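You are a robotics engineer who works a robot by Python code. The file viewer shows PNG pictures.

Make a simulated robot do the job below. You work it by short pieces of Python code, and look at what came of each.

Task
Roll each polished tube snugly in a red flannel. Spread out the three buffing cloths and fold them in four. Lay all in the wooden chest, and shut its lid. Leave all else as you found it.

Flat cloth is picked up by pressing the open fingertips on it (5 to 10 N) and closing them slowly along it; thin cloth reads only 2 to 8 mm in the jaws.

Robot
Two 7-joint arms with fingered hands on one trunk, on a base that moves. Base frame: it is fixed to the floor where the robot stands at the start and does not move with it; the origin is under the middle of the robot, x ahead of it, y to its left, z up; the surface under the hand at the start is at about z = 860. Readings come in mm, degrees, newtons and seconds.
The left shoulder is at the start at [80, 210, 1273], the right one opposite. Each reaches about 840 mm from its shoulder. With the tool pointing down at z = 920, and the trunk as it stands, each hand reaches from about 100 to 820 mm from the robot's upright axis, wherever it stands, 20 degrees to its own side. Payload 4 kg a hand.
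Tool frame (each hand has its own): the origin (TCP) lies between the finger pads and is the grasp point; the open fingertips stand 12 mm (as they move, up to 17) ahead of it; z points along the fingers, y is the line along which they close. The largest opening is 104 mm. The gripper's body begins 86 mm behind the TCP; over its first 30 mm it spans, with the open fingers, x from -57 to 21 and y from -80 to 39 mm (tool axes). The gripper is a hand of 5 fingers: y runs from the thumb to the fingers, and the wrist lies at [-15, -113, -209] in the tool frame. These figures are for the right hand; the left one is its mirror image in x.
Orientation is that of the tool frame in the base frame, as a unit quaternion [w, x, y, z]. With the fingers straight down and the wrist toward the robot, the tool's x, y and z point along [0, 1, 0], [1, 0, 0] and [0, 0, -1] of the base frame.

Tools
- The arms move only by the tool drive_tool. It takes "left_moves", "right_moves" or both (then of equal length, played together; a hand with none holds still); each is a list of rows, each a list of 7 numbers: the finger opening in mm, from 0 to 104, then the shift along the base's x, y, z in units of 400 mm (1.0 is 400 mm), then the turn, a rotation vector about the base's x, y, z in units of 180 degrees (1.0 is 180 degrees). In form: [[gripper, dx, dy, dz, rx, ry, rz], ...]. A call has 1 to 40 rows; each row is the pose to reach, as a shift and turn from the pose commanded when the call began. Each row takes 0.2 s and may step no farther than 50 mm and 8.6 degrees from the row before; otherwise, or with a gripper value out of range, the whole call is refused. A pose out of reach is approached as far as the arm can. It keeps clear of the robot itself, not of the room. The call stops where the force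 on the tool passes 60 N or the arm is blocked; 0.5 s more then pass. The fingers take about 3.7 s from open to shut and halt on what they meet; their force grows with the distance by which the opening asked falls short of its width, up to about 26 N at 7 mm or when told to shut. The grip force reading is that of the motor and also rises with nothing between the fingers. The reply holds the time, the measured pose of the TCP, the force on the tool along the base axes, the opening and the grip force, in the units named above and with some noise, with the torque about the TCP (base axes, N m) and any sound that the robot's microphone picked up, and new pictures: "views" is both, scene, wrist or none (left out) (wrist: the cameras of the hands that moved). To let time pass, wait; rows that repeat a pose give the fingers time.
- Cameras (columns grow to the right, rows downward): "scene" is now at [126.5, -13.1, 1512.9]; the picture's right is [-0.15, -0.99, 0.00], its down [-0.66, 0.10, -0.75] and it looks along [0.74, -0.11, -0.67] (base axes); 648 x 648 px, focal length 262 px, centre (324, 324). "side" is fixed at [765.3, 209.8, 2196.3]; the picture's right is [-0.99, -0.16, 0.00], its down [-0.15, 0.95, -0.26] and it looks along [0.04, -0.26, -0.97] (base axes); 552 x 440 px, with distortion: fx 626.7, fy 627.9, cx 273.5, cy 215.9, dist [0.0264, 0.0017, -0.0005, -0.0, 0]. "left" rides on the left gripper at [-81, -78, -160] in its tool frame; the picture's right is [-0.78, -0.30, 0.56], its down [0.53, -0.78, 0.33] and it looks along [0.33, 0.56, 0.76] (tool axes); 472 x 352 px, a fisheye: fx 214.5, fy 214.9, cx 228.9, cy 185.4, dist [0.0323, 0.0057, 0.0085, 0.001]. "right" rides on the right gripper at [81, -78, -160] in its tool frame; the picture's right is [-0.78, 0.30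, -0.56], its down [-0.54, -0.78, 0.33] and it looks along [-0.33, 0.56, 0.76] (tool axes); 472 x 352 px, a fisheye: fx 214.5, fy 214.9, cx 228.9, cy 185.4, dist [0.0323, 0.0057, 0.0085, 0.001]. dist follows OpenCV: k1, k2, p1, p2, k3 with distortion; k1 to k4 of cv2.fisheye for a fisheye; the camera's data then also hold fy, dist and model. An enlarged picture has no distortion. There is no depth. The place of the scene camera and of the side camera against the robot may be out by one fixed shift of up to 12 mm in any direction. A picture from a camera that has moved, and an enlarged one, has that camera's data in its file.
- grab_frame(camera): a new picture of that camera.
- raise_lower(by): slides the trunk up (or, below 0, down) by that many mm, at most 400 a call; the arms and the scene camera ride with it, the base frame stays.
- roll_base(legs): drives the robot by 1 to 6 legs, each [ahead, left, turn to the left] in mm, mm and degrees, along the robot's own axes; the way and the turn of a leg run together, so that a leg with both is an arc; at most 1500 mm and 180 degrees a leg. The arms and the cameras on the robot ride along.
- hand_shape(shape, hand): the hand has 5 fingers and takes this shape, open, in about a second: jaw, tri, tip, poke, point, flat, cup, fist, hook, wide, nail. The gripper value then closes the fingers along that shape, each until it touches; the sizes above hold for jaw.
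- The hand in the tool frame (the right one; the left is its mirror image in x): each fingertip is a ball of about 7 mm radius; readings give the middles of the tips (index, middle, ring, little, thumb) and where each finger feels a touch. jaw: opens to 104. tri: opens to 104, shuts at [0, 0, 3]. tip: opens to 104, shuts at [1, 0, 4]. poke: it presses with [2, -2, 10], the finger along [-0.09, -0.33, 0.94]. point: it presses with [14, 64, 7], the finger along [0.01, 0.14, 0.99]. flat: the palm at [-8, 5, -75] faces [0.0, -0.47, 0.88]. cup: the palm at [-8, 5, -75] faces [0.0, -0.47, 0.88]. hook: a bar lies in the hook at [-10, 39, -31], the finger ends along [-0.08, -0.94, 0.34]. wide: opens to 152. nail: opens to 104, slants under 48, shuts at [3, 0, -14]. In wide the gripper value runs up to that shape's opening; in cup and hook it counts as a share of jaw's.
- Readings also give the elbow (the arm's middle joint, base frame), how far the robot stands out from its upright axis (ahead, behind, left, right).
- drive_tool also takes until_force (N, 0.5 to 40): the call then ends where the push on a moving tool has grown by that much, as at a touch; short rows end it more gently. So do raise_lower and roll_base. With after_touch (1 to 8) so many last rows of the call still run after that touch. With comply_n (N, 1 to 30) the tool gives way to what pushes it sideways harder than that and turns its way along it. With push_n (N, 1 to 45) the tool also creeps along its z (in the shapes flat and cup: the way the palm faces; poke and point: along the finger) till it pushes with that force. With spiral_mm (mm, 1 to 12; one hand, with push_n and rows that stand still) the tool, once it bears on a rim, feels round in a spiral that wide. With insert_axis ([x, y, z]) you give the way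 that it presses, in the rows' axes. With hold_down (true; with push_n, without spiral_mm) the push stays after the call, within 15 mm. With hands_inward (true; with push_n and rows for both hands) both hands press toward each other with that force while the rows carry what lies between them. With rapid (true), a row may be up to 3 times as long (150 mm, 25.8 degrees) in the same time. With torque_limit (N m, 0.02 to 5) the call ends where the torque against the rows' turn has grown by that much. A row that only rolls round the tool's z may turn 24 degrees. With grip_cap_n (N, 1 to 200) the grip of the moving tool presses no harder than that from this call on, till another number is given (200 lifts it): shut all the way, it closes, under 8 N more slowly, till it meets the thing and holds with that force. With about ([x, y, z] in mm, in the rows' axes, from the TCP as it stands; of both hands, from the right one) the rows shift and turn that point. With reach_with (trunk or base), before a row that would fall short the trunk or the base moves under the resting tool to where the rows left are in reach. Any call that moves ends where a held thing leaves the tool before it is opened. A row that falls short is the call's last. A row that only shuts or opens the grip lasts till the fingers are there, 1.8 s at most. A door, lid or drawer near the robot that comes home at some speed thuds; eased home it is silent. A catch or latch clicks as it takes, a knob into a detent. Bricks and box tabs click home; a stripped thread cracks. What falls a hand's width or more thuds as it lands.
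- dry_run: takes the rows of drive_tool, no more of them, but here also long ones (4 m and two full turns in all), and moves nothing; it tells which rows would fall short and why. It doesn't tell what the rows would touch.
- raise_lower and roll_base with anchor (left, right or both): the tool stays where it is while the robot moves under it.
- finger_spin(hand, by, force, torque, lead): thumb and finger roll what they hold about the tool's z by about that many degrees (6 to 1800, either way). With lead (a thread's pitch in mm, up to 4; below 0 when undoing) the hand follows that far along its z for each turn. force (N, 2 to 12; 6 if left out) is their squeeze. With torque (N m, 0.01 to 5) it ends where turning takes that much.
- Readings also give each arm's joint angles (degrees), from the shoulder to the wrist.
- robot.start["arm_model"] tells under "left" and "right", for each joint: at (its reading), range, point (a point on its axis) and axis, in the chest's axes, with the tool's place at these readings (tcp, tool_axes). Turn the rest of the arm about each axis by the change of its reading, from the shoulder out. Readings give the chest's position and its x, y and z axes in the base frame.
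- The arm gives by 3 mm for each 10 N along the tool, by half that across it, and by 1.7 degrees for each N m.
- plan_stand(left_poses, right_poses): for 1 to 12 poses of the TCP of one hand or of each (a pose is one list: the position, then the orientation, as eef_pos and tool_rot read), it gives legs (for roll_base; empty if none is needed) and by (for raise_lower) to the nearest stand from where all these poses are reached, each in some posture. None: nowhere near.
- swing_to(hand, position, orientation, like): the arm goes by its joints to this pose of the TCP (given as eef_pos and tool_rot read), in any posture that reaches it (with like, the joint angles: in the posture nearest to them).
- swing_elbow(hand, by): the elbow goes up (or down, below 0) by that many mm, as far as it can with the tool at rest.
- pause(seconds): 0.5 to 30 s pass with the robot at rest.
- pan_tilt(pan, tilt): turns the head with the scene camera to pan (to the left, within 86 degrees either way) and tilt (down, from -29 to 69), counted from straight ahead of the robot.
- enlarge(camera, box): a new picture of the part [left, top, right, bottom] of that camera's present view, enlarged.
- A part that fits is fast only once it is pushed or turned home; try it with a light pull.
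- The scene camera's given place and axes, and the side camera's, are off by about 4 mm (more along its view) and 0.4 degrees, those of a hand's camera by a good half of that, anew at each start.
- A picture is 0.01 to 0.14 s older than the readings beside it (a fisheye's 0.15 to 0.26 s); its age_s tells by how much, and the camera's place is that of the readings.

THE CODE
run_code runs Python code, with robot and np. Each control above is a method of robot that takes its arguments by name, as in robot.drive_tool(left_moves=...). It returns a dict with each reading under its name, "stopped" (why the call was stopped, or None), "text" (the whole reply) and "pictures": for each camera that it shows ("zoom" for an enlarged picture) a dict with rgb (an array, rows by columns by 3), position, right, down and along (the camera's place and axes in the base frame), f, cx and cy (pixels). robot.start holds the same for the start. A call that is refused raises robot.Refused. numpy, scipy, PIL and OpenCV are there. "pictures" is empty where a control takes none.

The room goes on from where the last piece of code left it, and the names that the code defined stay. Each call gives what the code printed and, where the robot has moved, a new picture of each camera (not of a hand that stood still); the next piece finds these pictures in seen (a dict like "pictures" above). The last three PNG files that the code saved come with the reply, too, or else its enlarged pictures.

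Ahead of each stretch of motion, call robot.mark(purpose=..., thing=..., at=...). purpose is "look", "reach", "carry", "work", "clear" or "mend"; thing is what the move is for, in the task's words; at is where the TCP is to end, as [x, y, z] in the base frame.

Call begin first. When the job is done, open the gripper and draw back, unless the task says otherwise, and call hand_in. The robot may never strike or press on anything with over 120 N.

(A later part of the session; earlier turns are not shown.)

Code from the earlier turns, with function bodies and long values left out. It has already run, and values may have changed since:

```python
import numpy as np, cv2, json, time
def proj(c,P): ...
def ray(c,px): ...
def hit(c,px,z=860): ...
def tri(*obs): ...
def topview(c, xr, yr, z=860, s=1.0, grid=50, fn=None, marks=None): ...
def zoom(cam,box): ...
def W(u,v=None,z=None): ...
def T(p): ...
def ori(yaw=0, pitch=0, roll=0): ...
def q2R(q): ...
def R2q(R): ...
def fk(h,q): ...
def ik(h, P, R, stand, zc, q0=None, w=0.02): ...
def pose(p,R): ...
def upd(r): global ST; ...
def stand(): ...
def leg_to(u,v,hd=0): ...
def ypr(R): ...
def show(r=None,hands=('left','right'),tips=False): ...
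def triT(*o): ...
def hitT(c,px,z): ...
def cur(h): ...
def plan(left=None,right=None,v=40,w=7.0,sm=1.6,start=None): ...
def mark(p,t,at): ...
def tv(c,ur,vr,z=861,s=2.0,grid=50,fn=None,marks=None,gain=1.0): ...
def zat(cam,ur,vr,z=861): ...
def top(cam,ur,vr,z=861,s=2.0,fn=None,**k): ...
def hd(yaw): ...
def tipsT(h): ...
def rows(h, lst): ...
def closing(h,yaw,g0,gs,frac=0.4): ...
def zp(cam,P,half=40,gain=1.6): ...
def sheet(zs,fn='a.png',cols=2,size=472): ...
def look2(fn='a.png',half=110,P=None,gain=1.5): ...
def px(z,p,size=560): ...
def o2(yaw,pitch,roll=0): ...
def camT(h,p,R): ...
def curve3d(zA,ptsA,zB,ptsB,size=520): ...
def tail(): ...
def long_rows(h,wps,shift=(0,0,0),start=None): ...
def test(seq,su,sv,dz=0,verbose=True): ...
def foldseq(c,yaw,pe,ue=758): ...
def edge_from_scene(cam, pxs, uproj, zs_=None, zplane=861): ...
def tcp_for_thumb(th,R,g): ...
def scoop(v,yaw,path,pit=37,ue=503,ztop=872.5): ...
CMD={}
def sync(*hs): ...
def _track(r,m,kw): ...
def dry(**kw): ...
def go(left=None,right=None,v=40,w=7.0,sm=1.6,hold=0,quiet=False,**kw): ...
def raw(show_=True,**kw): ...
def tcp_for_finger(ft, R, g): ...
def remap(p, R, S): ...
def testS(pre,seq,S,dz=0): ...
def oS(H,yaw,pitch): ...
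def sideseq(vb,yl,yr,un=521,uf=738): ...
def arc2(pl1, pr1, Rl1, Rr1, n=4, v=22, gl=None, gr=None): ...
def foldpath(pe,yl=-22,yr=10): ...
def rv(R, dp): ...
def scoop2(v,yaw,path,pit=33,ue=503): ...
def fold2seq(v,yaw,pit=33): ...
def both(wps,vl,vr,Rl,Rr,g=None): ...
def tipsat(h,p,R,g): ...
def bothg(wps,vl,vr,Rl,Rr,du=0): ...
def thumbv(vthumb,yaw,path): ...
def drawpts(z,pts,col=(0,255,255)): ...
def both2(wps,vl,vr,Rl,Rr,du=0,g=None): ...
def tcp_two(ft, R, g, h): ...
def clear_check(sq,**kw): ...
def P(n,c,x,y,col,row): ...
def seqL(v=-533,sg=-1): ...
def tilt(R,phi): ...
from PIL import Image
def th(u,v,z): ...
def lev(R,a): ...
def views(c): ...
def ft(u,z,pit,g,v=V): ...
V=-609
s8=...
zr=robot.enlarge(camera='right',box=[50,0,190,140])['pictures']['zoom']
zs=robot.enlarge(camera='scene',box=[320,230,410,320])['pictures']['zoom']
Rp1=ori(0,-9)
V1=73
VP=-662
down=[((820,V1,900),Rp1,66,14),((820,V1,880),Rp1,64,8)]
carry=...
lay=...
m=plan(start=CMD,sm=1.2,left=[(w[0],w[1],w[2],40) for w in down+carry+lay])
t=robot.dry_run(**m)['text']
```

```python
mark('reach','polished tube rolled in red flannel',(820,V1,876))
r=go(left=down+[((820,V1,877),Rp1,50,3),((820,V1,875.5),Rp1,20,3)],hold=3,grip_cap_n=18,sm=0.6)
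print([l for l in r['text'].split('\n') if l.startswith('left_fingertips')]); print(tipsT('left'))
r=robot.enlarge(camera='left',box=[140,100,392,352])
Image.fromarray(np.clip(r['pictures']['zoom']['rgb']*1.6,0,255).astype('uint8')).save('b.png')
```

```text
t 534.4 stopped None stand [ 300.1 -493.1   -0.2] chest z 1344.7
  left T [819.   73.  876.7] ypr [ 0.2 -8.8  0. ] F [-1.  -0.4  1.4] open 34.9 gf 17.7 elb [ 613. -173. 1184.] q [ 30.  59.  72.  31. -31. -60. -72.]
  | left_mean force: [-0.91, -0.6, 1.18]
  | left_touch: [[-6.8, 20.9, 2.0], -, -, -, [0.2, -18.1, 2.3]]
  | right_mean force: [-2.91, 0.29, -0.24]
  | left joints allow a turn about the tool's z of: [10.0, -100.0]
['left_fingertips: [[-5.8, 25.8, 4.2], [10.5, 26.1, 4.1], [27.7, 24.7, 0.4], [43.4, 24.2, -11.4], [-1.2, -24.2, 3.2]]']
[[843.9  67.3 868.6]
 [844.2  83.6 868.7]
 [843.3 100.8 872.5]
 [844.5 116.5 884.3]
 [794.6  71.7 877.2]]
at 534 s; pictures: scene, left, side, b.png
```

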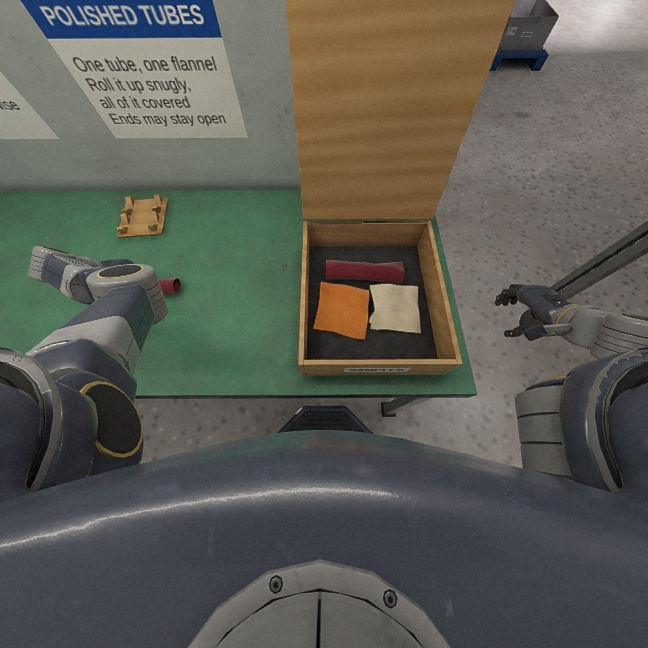

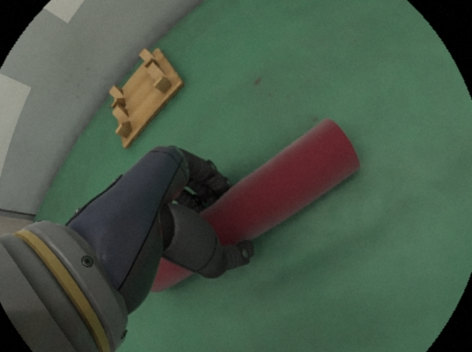

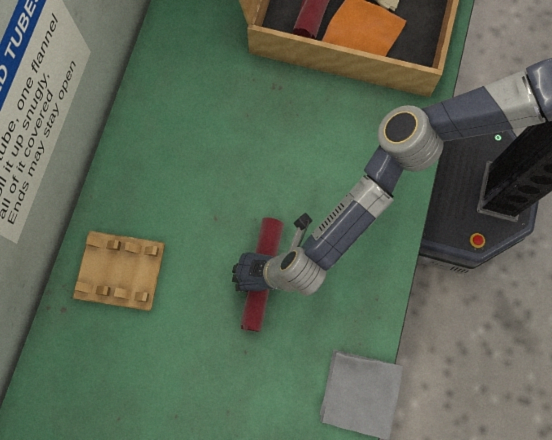

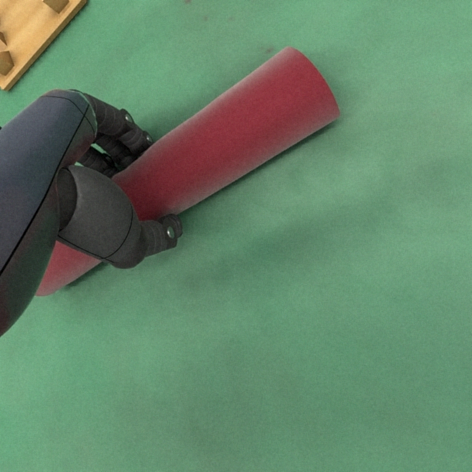

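```python
mark('carry','polished tube rolled in red flannel',(628,VP,890))
r=go(left=carry[:2],sm=0.8)
print([l for l in r['text'].split('\n') if l.startswith('left_fingertips')])
r=robot.enlarge(camera='left',box=[140,100,392,352])
Image.fromarray(np.clip(r['pictures']['zoom']['rgb']*1.6,0,255).astype('uint8')).save('b.png')
a=zp('scene',np.array([818,40,940.]),half=60,gain=1.5); b=zp('side',np.array([818,68,950.]),half=75,gain=1.6)
sheet([a,b],'a.png',2,600)
```

```text
t 536.4 stopped None stand [ 300.1 -493.1   -0.2] chest z 1342.7
  left T [817.4  67.5 960.8] ypr [-0.2 -6.2  0.1] F [-0.7 -1.  -3.5] open 34.6 gf 17.6 elb [ 638. -204. 1206.] q [ 21.  64.  76.  50. -31. -74. -76.]
  | left_touch: [[-7.0, 20.3, 1.9], -, -, -, [-1.5, -17.7, 1.6]]
  | left joints allow a turn about the tool's z of: [40.0, -120.0]
['left_fingertips: [[-7.1, 25.5, 3.8], [10.5, 26.1, 4.1], [28.9, 25.9, -0.2], [42.4, 23.3, -11.9], [-1.2, -24.2, 3.2]]']
at 537 s; pictures: scene, left, side, b.png, a.png
```

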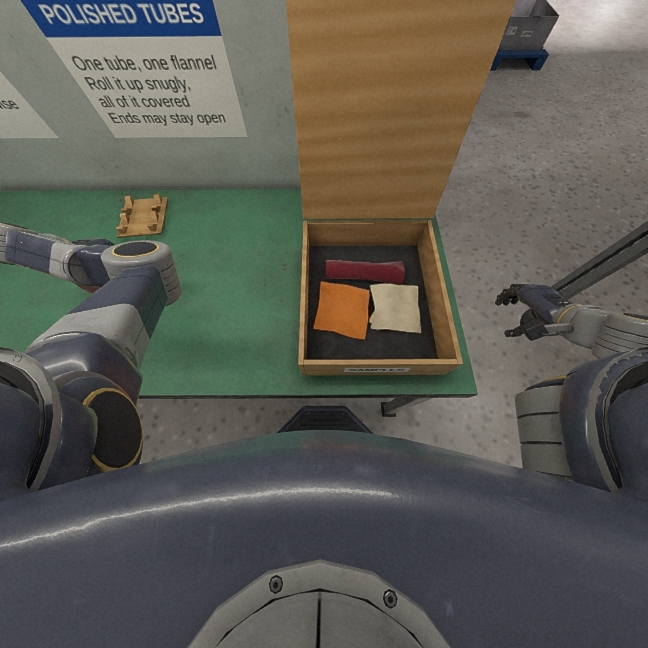

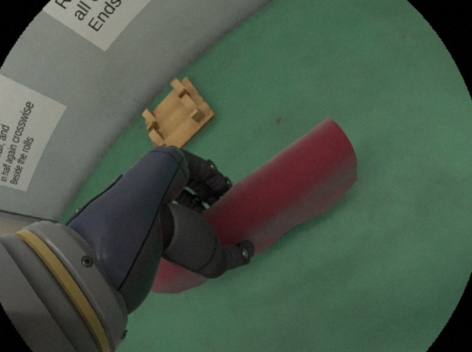

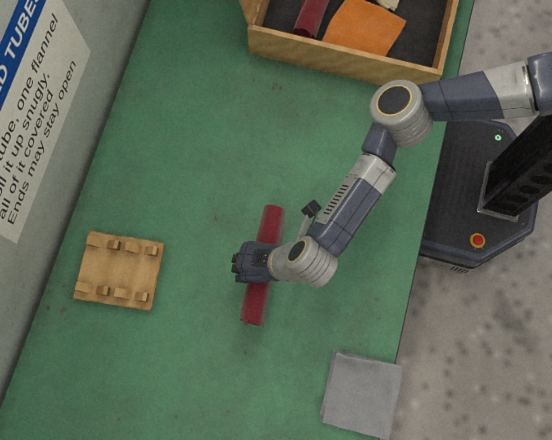

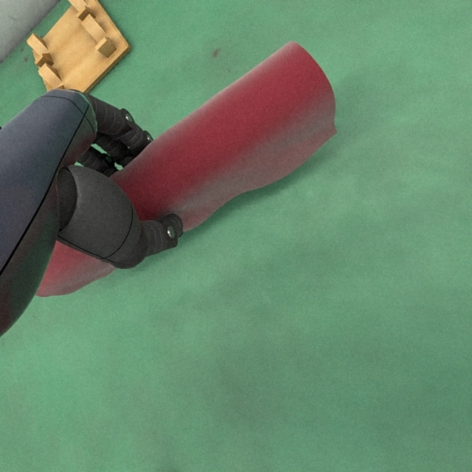

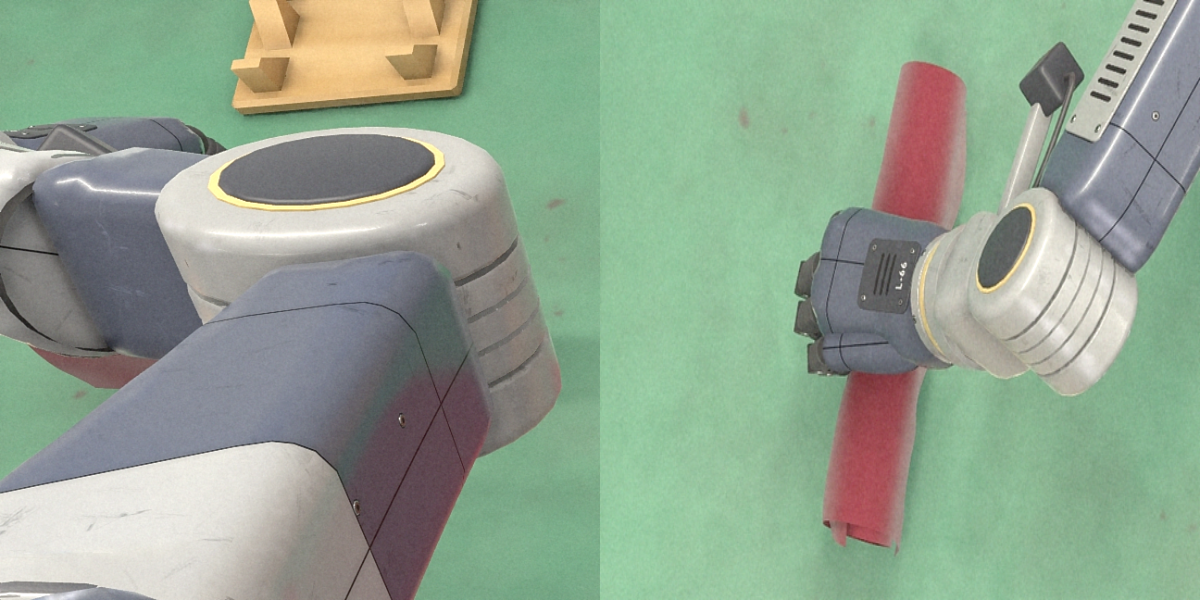

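```python
c2=[((803,-10,1025),ori(0,-4),20,24),((735,-380,1055),ori(0,-4),20,32),((692,-625,1052),ori(0,-4),20,28),((683,VP,1010),ori(0,-4),20,18),((681,VP,950),ori(0,-4),20,14)]
m=plan(start=CMD,sm=1.2,left=c2+lay); t=robot.dry_run(**m)['text']; print(len(m['left_moves']),t[:300])
assert 'every row is in reach' in t
r=go(left=c2,sm=1.2)
print([l for l in r['text'].split('\n') if l.startswith('left_fingertips')])
r=robot.enlarge(camera='left',box=[140,100,392,352])
Image.fromarray(np.clip(r['pictures']['zoom']['rgb']*1.6,0,255).astype('uint8')).save('b.png')
a=zp('scene',np.array([680,VP,930.]),half=65,gain=1.5); b=zp('right',np.array([680,VP-50,920.]),half=90,gain=1.6)
sheet([a,b],'a.png',2,600)
```

```text
Traceback (most recent call last):
  File "code238", line 2, in <module>
    m=plan(start=CMD,sm=1.2,left=c2+lay); t=robot.dry_run(**m)['text']; print(len(m['left_moves']),t[:300])
                                            ~~~~~~~~~~~~~^^^^^
Refused: the rows must be a list of 1 to 40 entries
at 537 s; pictures: none, as the robot has not moved
```

```python
m=plan(start=CMD,sm=1.2,left=c2); t=robot.dry_run(**m)['text']; print(len(m['left_moves']),t[:300])
assert 'every row is in reach' in t
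r=go(left=c2,sm=1.2)
print([l for l in r['text'].split('\n') if l.startswith('left_fingertips')])
r=robot.enlarge(camera='left',box=[140,100,392,352])
Image.fromarray(np.clip(r['pictures']['zoom']['rgb']*1.6,0,255).astype('uint8')).save('b.png')
a=zp('scene',np.array([680,VP,930.]),half=65,gain=1.5); b=zp('right',np.array([680,VP-50,920.]),half=90,gain=1.6)
sheet([a,b],'a.png',2,600)
```

```text
34 every row is in reach
left fingertips at the last pose, as now bent (base frame): [[628.0, -743.0, 945.0], [630.0, -725.0, 945.0], [632.0, -708.0, 949.0], [632.0, -693.0, 961.0], [579.0, -731.0, 949.0]]
t 544.8 stopped None stand [ 300.1 -493.1   -0.2] chest z 1343.7
  left T [ 679.9 -662.5  950.7] ypr [-0.1 -4.1  0.1] F [-1.2 -2.1 -3.3] open 34.6 gf 18.0 elb [ 303. -531. 1193.] q [-103.   60.   90.   76.  -77.  -54.   32.]
  | left_touch: [[-6.7, 19.6, 1.9], -, -, -, [-1.5, -18.2, 1.7]]
  | left joints allow a turn about the tool's z of: [170.0, -80.0]
['left_fingertips: [[-7.1, 25.5, 3.8], [10.5, 26.1, 4.1], [28.9, 25.9, -0.2], [42.4, 23.3, -11.9], [-1.2, -24.2, 3.2]]']
at 545 s; pictures: scene, left, side, b.png, a.png
```

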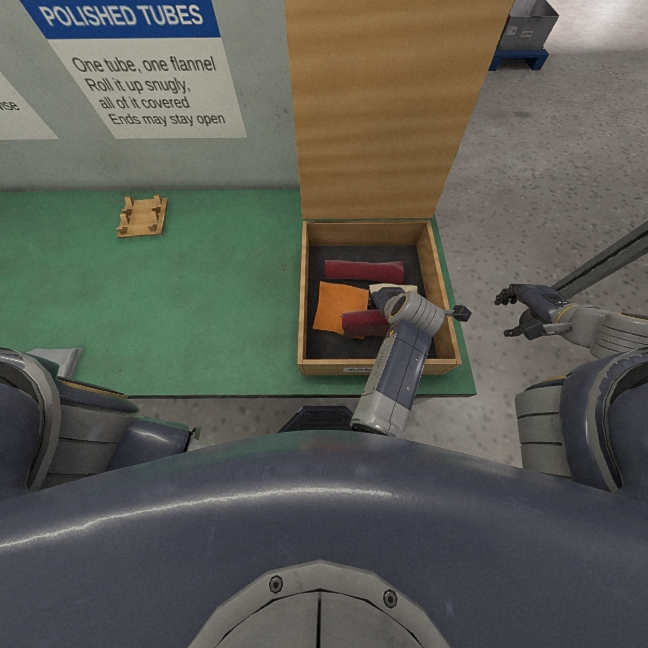

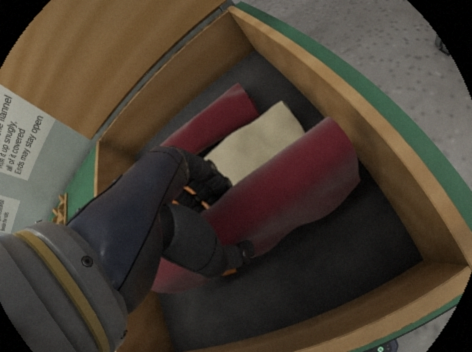

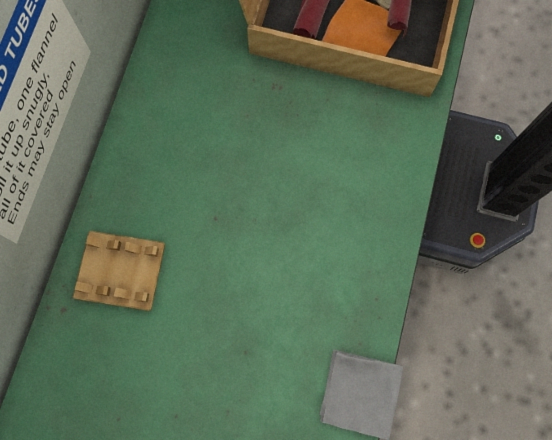

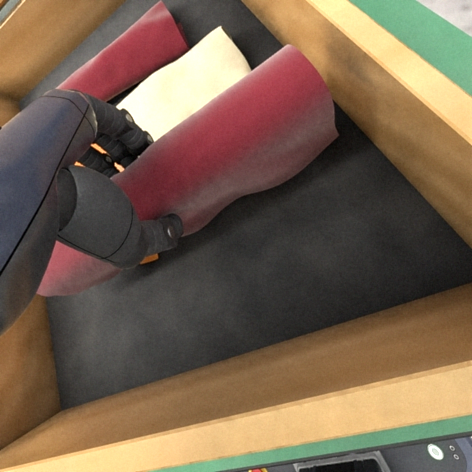

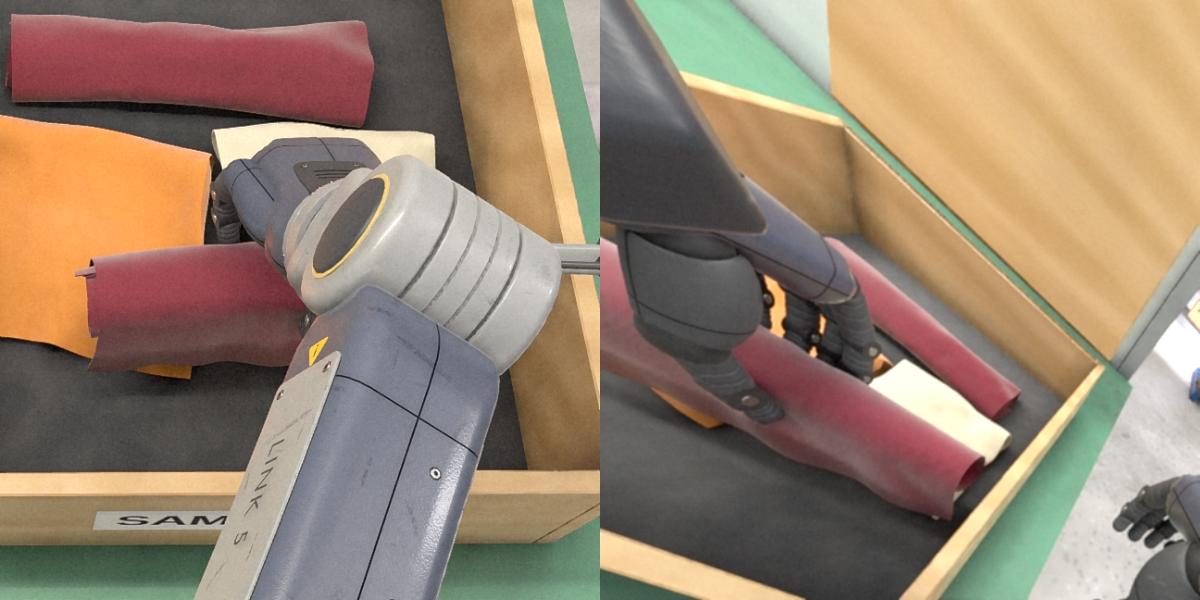

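```python
dry(left=lay,sm=0.8)
zs=robot.enlarge(camera='scene',box=[325,280,405,360])['pictures']['zoom']
zl=robot.enlarge(camera='left',box=[270,100,390,220])['pictures']['zoom']
zr=robot.enlarge(camera='right',box=[20,130,180,290])['pictures']['zoom']
zd=robot.enlarge(camera='side',box=[365,0,435,50])['pictures']['zoom']
ims=[np.clip(z['rgb']*1.7,0,255).astype('uint8') for z in (zs,zd,zl,zr)]
Image.fromarray(ims[0]).save('a.png'); Image.fromarray(ims[1]).save('b.png'); Image.fromarray(np.hstack(ims[2:])).save('c.png')
```

```text
15 rows: every row is in reach
at 545 s; pictures: scene, side, a.png, b.png, c.png
```

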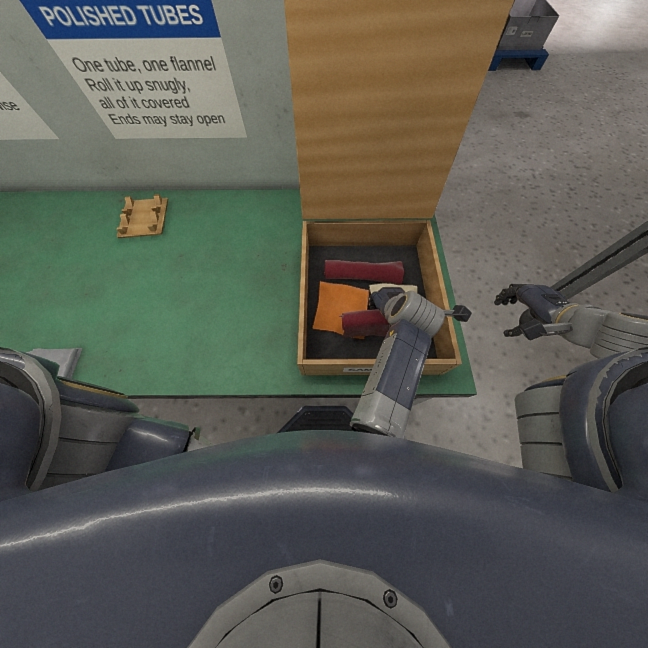

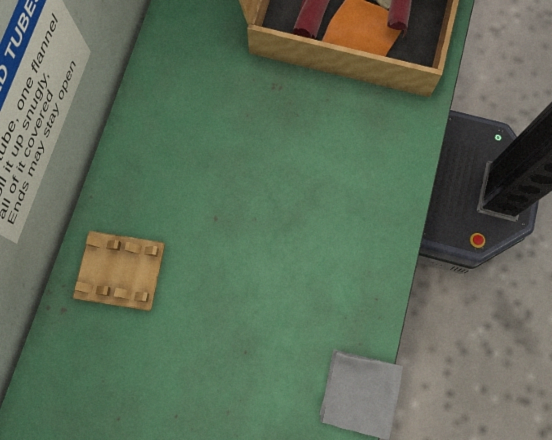

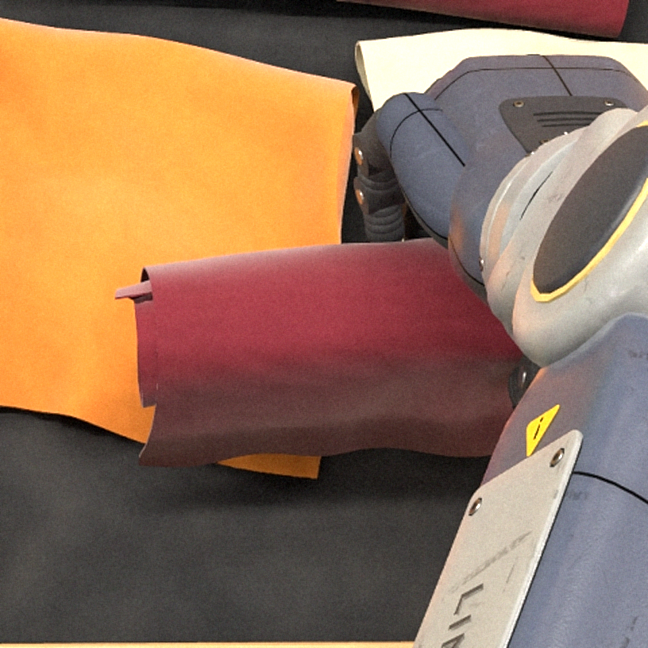

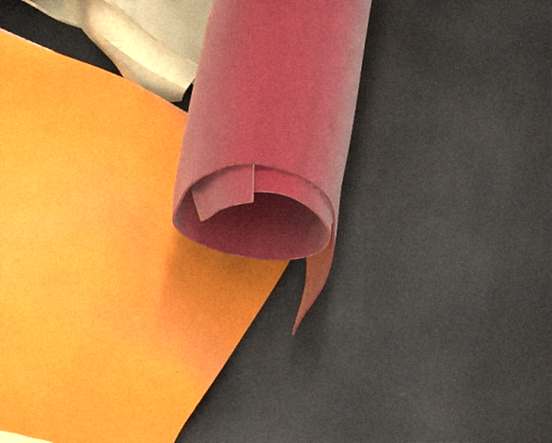

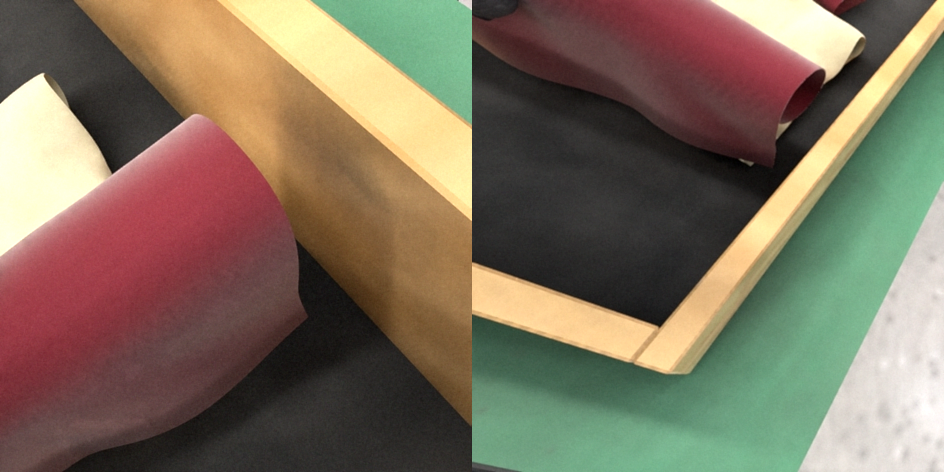

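```python
print('left corner',triT((zs,(139,464)),(zd,(294,337))))
print('left centre',triT((zs,(147,336)),(zd,(253,218))))
print('right corner',triT((zl,(307,318)),(zr,(772-472,168))))
print('right top',triT((zl,(196,115)),(zr,(822-472,68))))
print('right centre', hitT(zr,(802-472,94),952))
```

```text
left corner (array([ 655.4, -544.3,  882.1]), array([1.6, 1.6]))
left centre (array([ 678.1, -544.3,  936. ]), array([1.5, 1.5]))
right corner (array([ 666.6, -782.8,  904.1]), array([0.7, 0.7]))
right top (array([ 703.2, -780.3,  973.7]), array([0.2, 0.2]))
right centre [ 695.7 -777.1  952. ]
at 545 s; pictures: none, as the robot has not moved
```

```python
Y=-3.5
lay=[((680,VP+2,926),ori(Y,-3),20,8),((660,VP+2,907),ori(Y,-3),20,6),((641,VP+2,894),ori(Y,-4),20,6),((629,VP+2,889.5),ori(Y,-4),20,4)]
m=plan(start=CMD,sm=0.8,left=lay); t=robot.dry_run(**m)['text']; print(len(m['left_moves']),t[:300])
assert 'every row is in reach' in t
r=go(left=lay,sm=0.8)
print(tipsT('left'))
def views2():
    r=robot.enlarge(camera='left',box=[140,100,392,352])
    Image.fromarray(np.clip(r['pictures']['zoom']['rgb']*1.7,0,255).astype('uint8')).save('b.png')
    zd=robot.enlarge(camera='side',box=[380,0,450,50])['pictures']['zoom']
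    Image.fromarray(np.clip(zd['rgb']*1.9,0,255).astype('uint8')).save('c.png')
    a=zp('scene',np.array([630,VP,890.]),half=60,gain=1.6); b=zp('right',np.array([630,VP-70,890.]),half=60,gain=1.9)
    sheet([a,b],'a.png',2,600)
views2()
```

```text
16 every row is in reach
left fingertips at the last pose, as now bent (base frame): [[576.0, -737.0, 884.0], [579.0, -719.0, 884.0], [582.0, -702.0, 888.0], [583.0, -687.0, 901.0], [528.0, -722.0, 889.0]]
t 550.9 stopped None stand [ 300.1 -493.1   -0.2] chest z 1343.9
  left T [ 628.  -660.7  889.6] ypr [-3.5 -4.   0.2] F [ 0.3 -2.8 -0.8] open 34.6 gf 18.1 elb [ 385. -379. 1059.] q [-84.  22.  23.  75. -37. -78.  60.]
  | left_touch: [[-6.7, 20.0, 2.0], -, -, -, [-1.5, -17.4, 2.3]]
  | left joints allow a turn about the tool's z of: [180.0, -90.0]
[[ 652.7 -669.3  884. ]
 [ 654.3 -651.7  883.7]
 [ 655.5 -633.4  888.1]
 [ 656.  -618.9  900.9]
 [ 603.3 -661.2  887.7]]
at 551 s; pictures: scene, left, side, b.png, c.png, a.png
```

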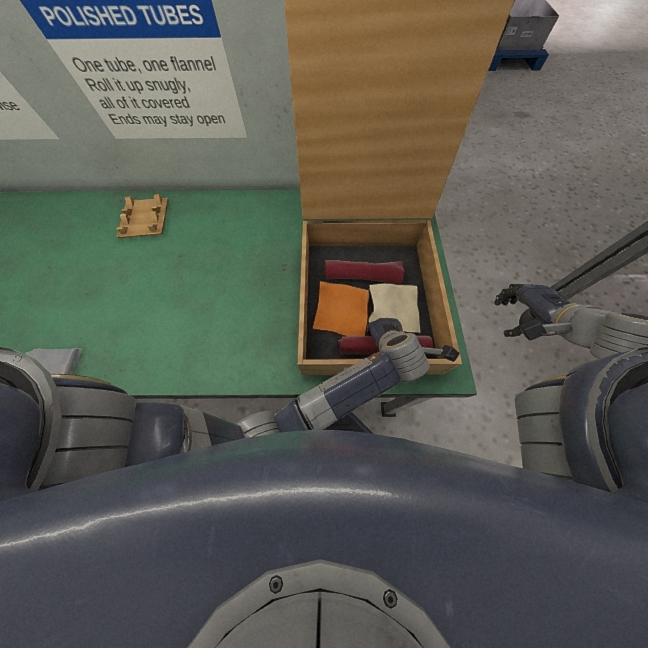

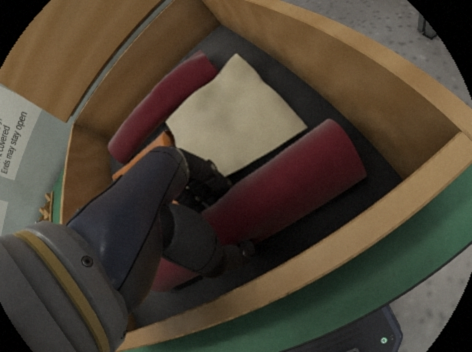

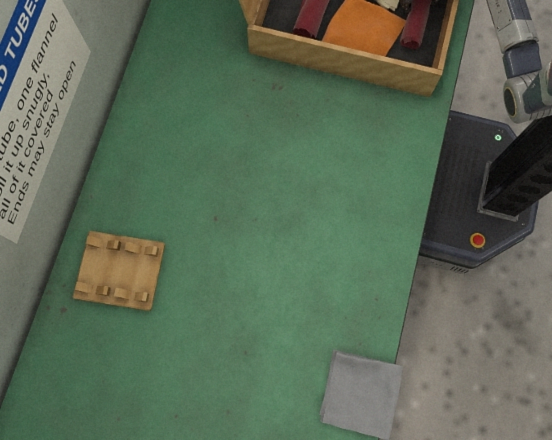

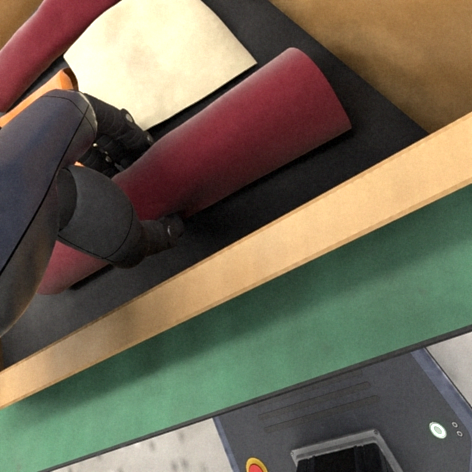

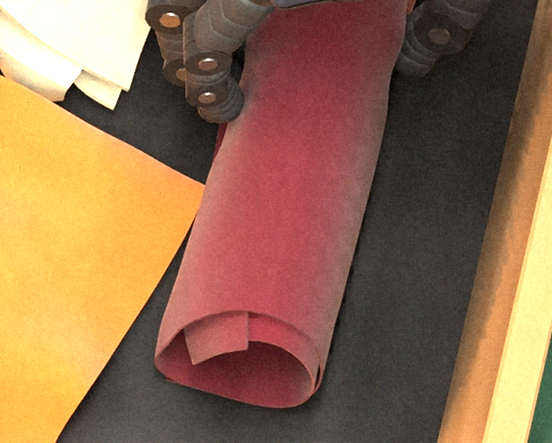

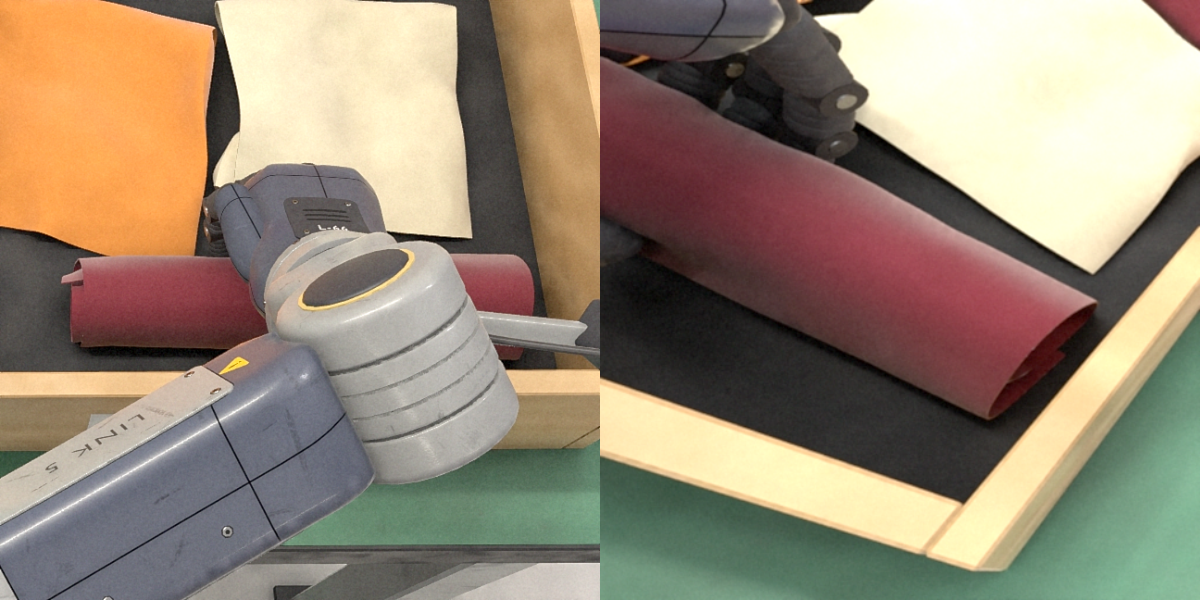

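```python
mark('clear','polished tube rolled in red flannel',(640,VP,960))
rel=[((628,VP+2,889.5),ori(Y,-5),38,1),((628,VP+2,891),ori(Y,-6),54,1),((630,VP+2,925),ori(Y,-6),58,12),((680,VP+10,965),ori(Y,-5),60,22),((850,-618,960),ori(-6,-5),64,36),((869,-615,935),ori(-6,-6),66,16)]
m=plan(start=CMD,sm=0.8,left=rel); t=robot.dry_run(**m)['text']; print(np.round(m['left_moves'],1)[:,0],t[:300])
assert 'every row is in reach' in t
r=go(left=rel,sm=0.8)
top('left',(800,960),(-780,-480),z=893,s=3.0,fn='b.png',gain=1.7)
top('side',(570,950),(-640,-470),z=890,s=2.5,fn='c.png',gain=1.8)
a=zp('scene',np.array([640,VP,890.]),half=60,gain=1.6); b=zp('right',np.array([630,VP-40,890.]),half=70,gain=1.9)
sheet([a,b],'a.png',2,600)
```

```text
[25.7 31.4 37.1 42.8 48.5 54.  55.4 56.7 58.  58.7 59.3 60.  60.8 61.5 62.3 63.1 63.9 64.8 65.8 66. ] every row is in reach
left fingertips at the last pose, as now bent (base frame): [[819.0, -719.0, 929.0], [823.0, -702.0, 929.0], [827.0, -685.0, 933.0], [829.0, -670.0, 945.0], [771.0, -704.0, 935.0]]
t 555.5 stopped None stand [ 300.1 -493.1   -0.2] chest z 1344.3
  left T [ 868.4 -614.9  935.5] ypr [-5.9 -5.7  0.2] F [-1.  -1.4  0.4] open 65.5 gf 0.0 elb [ 512. -447. 1128.] q [-49.  48.  27.  48. -33. -63.  27.]
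  | left joints allow a turn about the tool's z of: [80.0, -40.0]
at 556 s; pictures: scene, left, side, b.png, c.png, a.png
```

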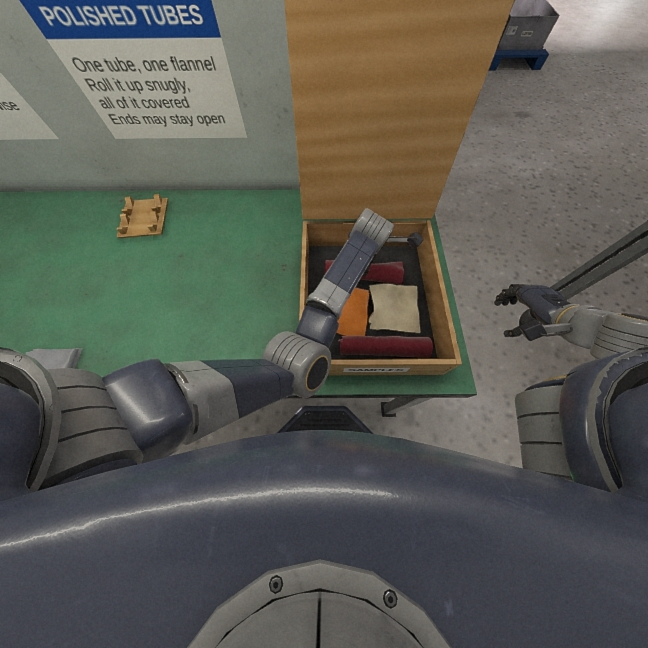

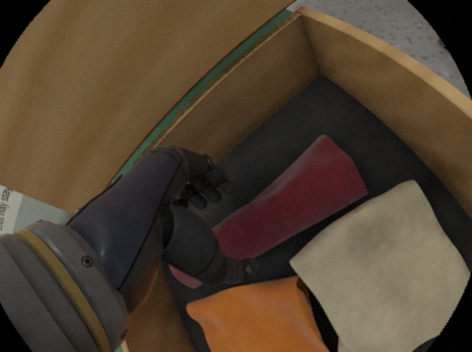

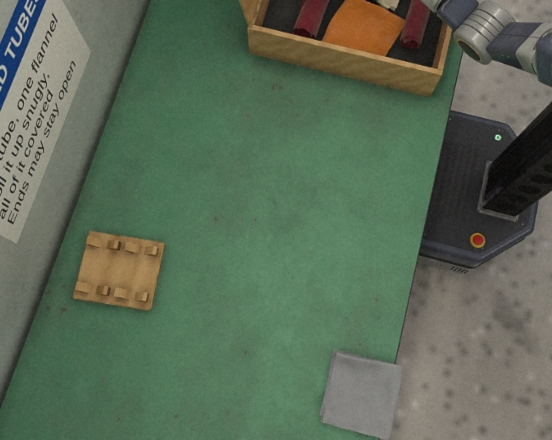

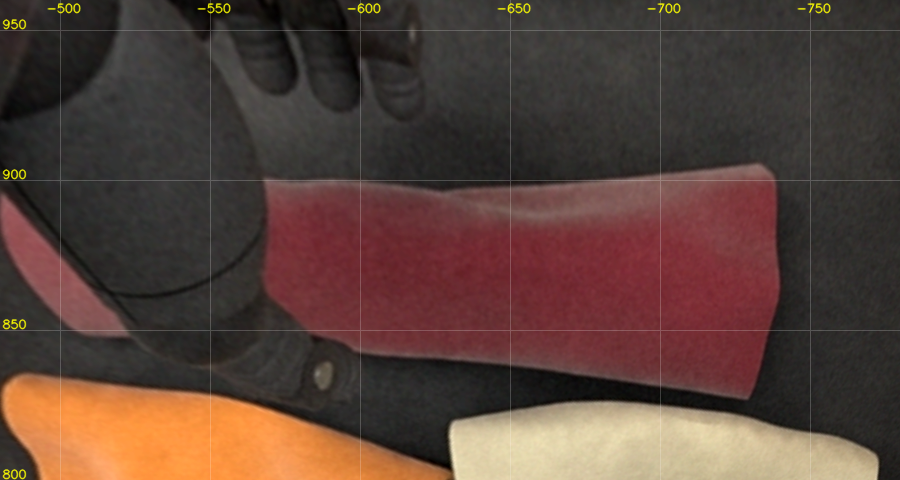

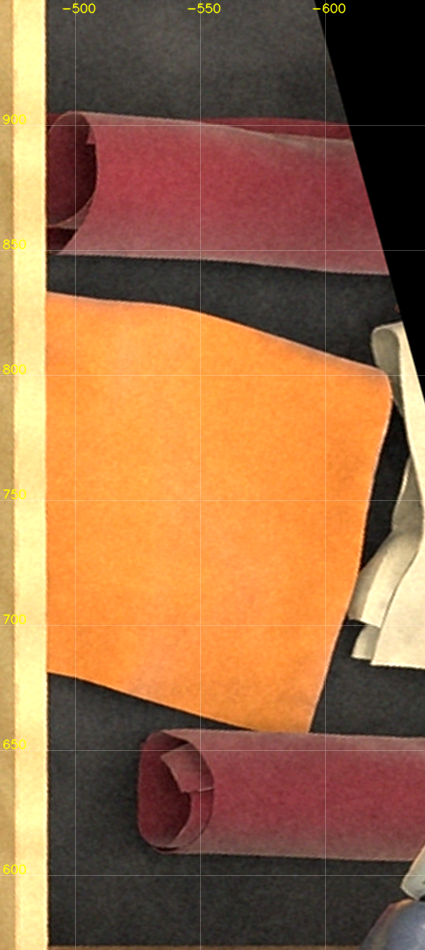

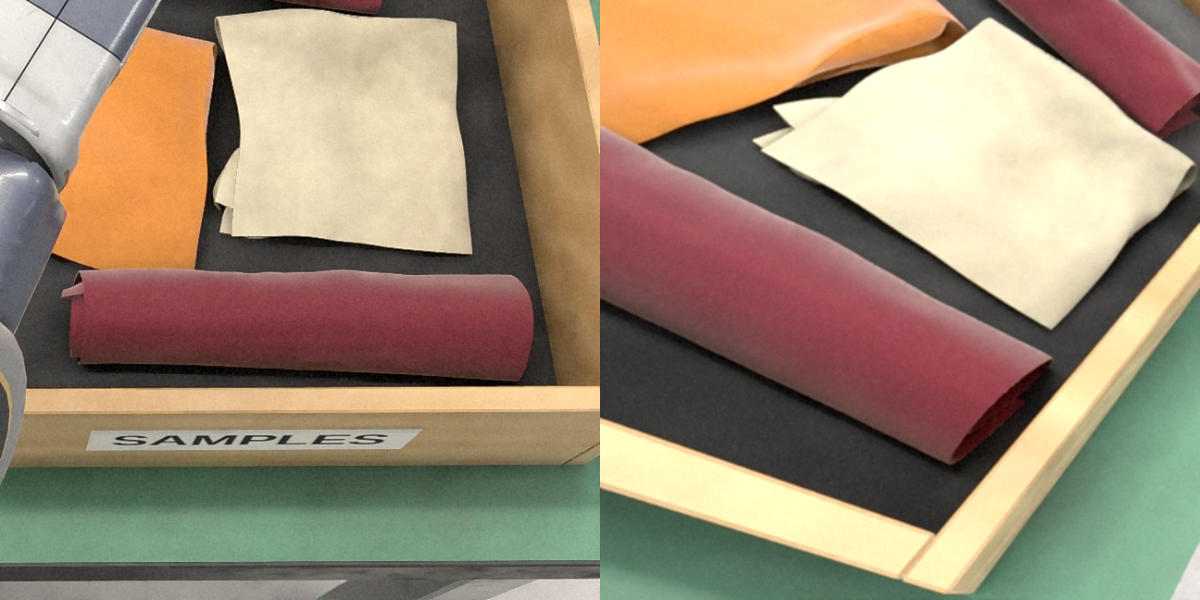

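```python
V=-616; Rp=ori(-6,-7)
mark('mend','polished tube rolled in red flannel',(870,V,892))
r=go(left=[((870,V,905),Rp,66,12),((870,V,894),Rp,62,6),((871,V,892.5),Rp,50,3),((871,V,892),Rp,20,3)],hold=3,grip_cap_n=15,sm=0.6)
print([l for l in r['text'].split('\n') if l.startswith('left_fingertips')]); print(tipsT('left'))
r=robot.enlarge(camera='left',box=[140,100,392,352])
Image.fromarray(np.clip(r['pictures']['zoom']['rgb']*1.7,0,255).astype('uint8')).save('b.png')
top('side',(800,950),(-620,-470),z=893,s=4.0,fn='a.png',gain=1.8)
```

```text
t 559.9 stopped None stand [ 300.1 -493.1   -0.2] chest z 1344.3
  left T [ 870.3 -616.5  892.6] ypr [-5.9 -6.9  0.2] F [-1.8 -1.8 -0.7] open 35.7 gf 15.3 elb [ 521. -444. 1131.] q [-47.  48.  26.  38. -34. -56.  30.]
  | left_mean force: [-2.05, -1.47, -0.86]
  | left_touch: [[-6.2, 20.9, 3.6], [10.4, 19.2, 2.7], -, -, [-1.0, -18.9, 1.3]]
  | right_mean force: [0.05, 0.76, -1.68]
  | left joints allow a turn about the tool's z of: [70.0, -30.0]
['left_fingertips: [[-5.9, 26.5, 4.8], [10.7, 25.0, 3.2], [27.1, 25.2, 0.7], [41.8, 21.8, -12.2], [-2.2, -24.6, 3.7]]']
[[ 895.3 -625.   884.6]
 [ 895.7 -608.4  886.5]
 [ 897.9 -592.1  889. ]
 [ 897.6 -577.4  902.3]
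 [ 845.3 -616.1  891.9]]
at 560 s; pictures: scene, left, side, b.png, a.png
```

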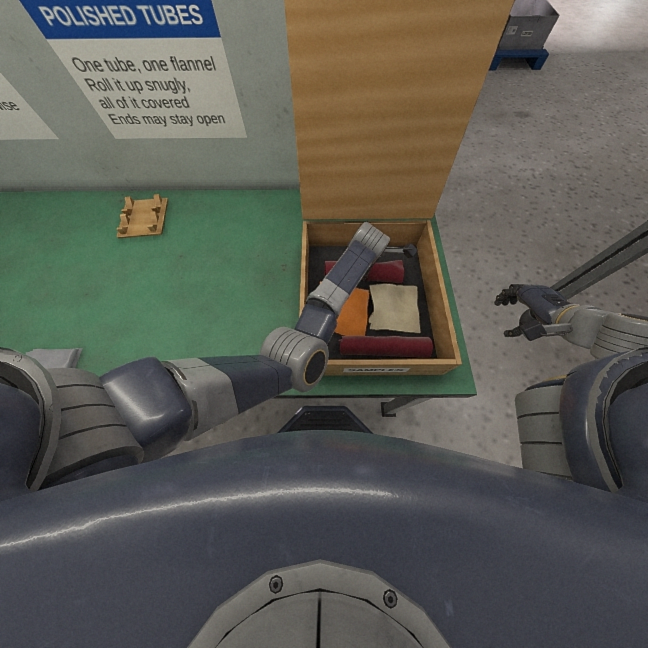

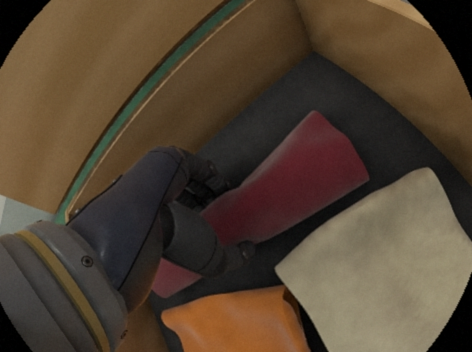

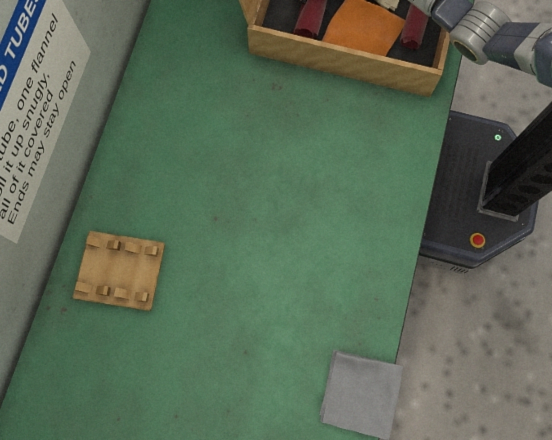

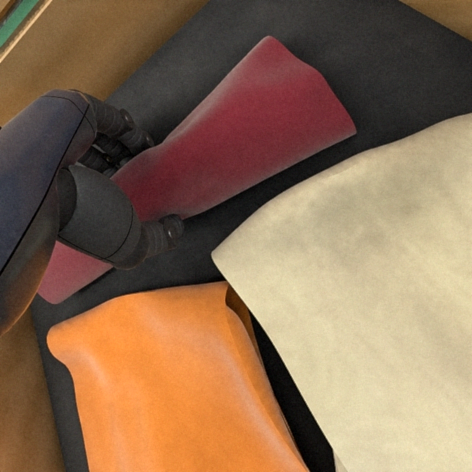

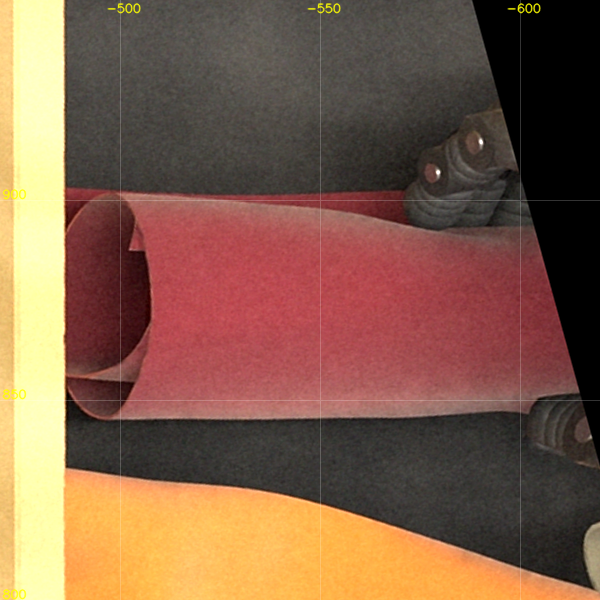

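```python
s5={'left':[((871,V,906),Rp,20,7),((882,V,945),ori(-5,-2),20,12),((915,V,962),ori(-4,5),20,12),((925,V,952),ori(-4,8),20,7)]}
m=plan(start=CMD,sm=0.8,**s5); t=robot.dry_run(**m)['text']; print(len(m['left_moves']),t[:200])
assert 'every row is in reach' in t
r=go(**s5,sm=0.8)
zs=robot.enlarge(camera='scene',box=[315,205,415,305])['pictures']['zoom']
zl=robot.enlarge(camera='left',box=[140,100,392,352])['pictures']['zoom']
zr=robot.enlarge(camera='right',box=[90,0,230,140])['pictures']['zoom']
zd=robot.enlarge(camera='side',box=[255,0,325,50])['pictures']['zoom']
ims=[np.clip(z['rgb']*1.7,0,255).astype('uint8') for z in (zs,zd,zl,zr)]
Image.fromarray(ims[0]).save('a.png'); Image.fromarray(ims[1]).save('b.png'); Image.fromarray(np.hstack(ims[2:])).save('c.png')
```

```text
12 every row is in reach
left fingertips at the last pose, as now bent (base frame): [[876.0, -725.0, 952.0], [879.0, -708.0, 952.0], [880.0, -692.0, 956.0], [878.0, -676.0, 968.0], [827.0, -712.0, 946.0
t 562.8 stopped None stand [ 300.1 -493.1   -0.2] chest z 1343.8
  left T [ 924.4 -616.8  952.6] ypr [-4.2  7.9  0.2] F [ 1.4 -3.  -5.7] open 30.6 gf 14.9 elb [ 521. -443. 1130.] q [-47.  48.  24.  44. -42. -50.  35.]
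  | left_touch: [[-5.8, 20.1, -5.3], [10.8, 18.9, 0.6], -, -, [0.9, -14.5, -3.3]]
  | left joints allow a turn about the tool's z of: [80.0, -40.0]
at 563 s; pictures: scene, left, side, a.png, b.png, c.png
```

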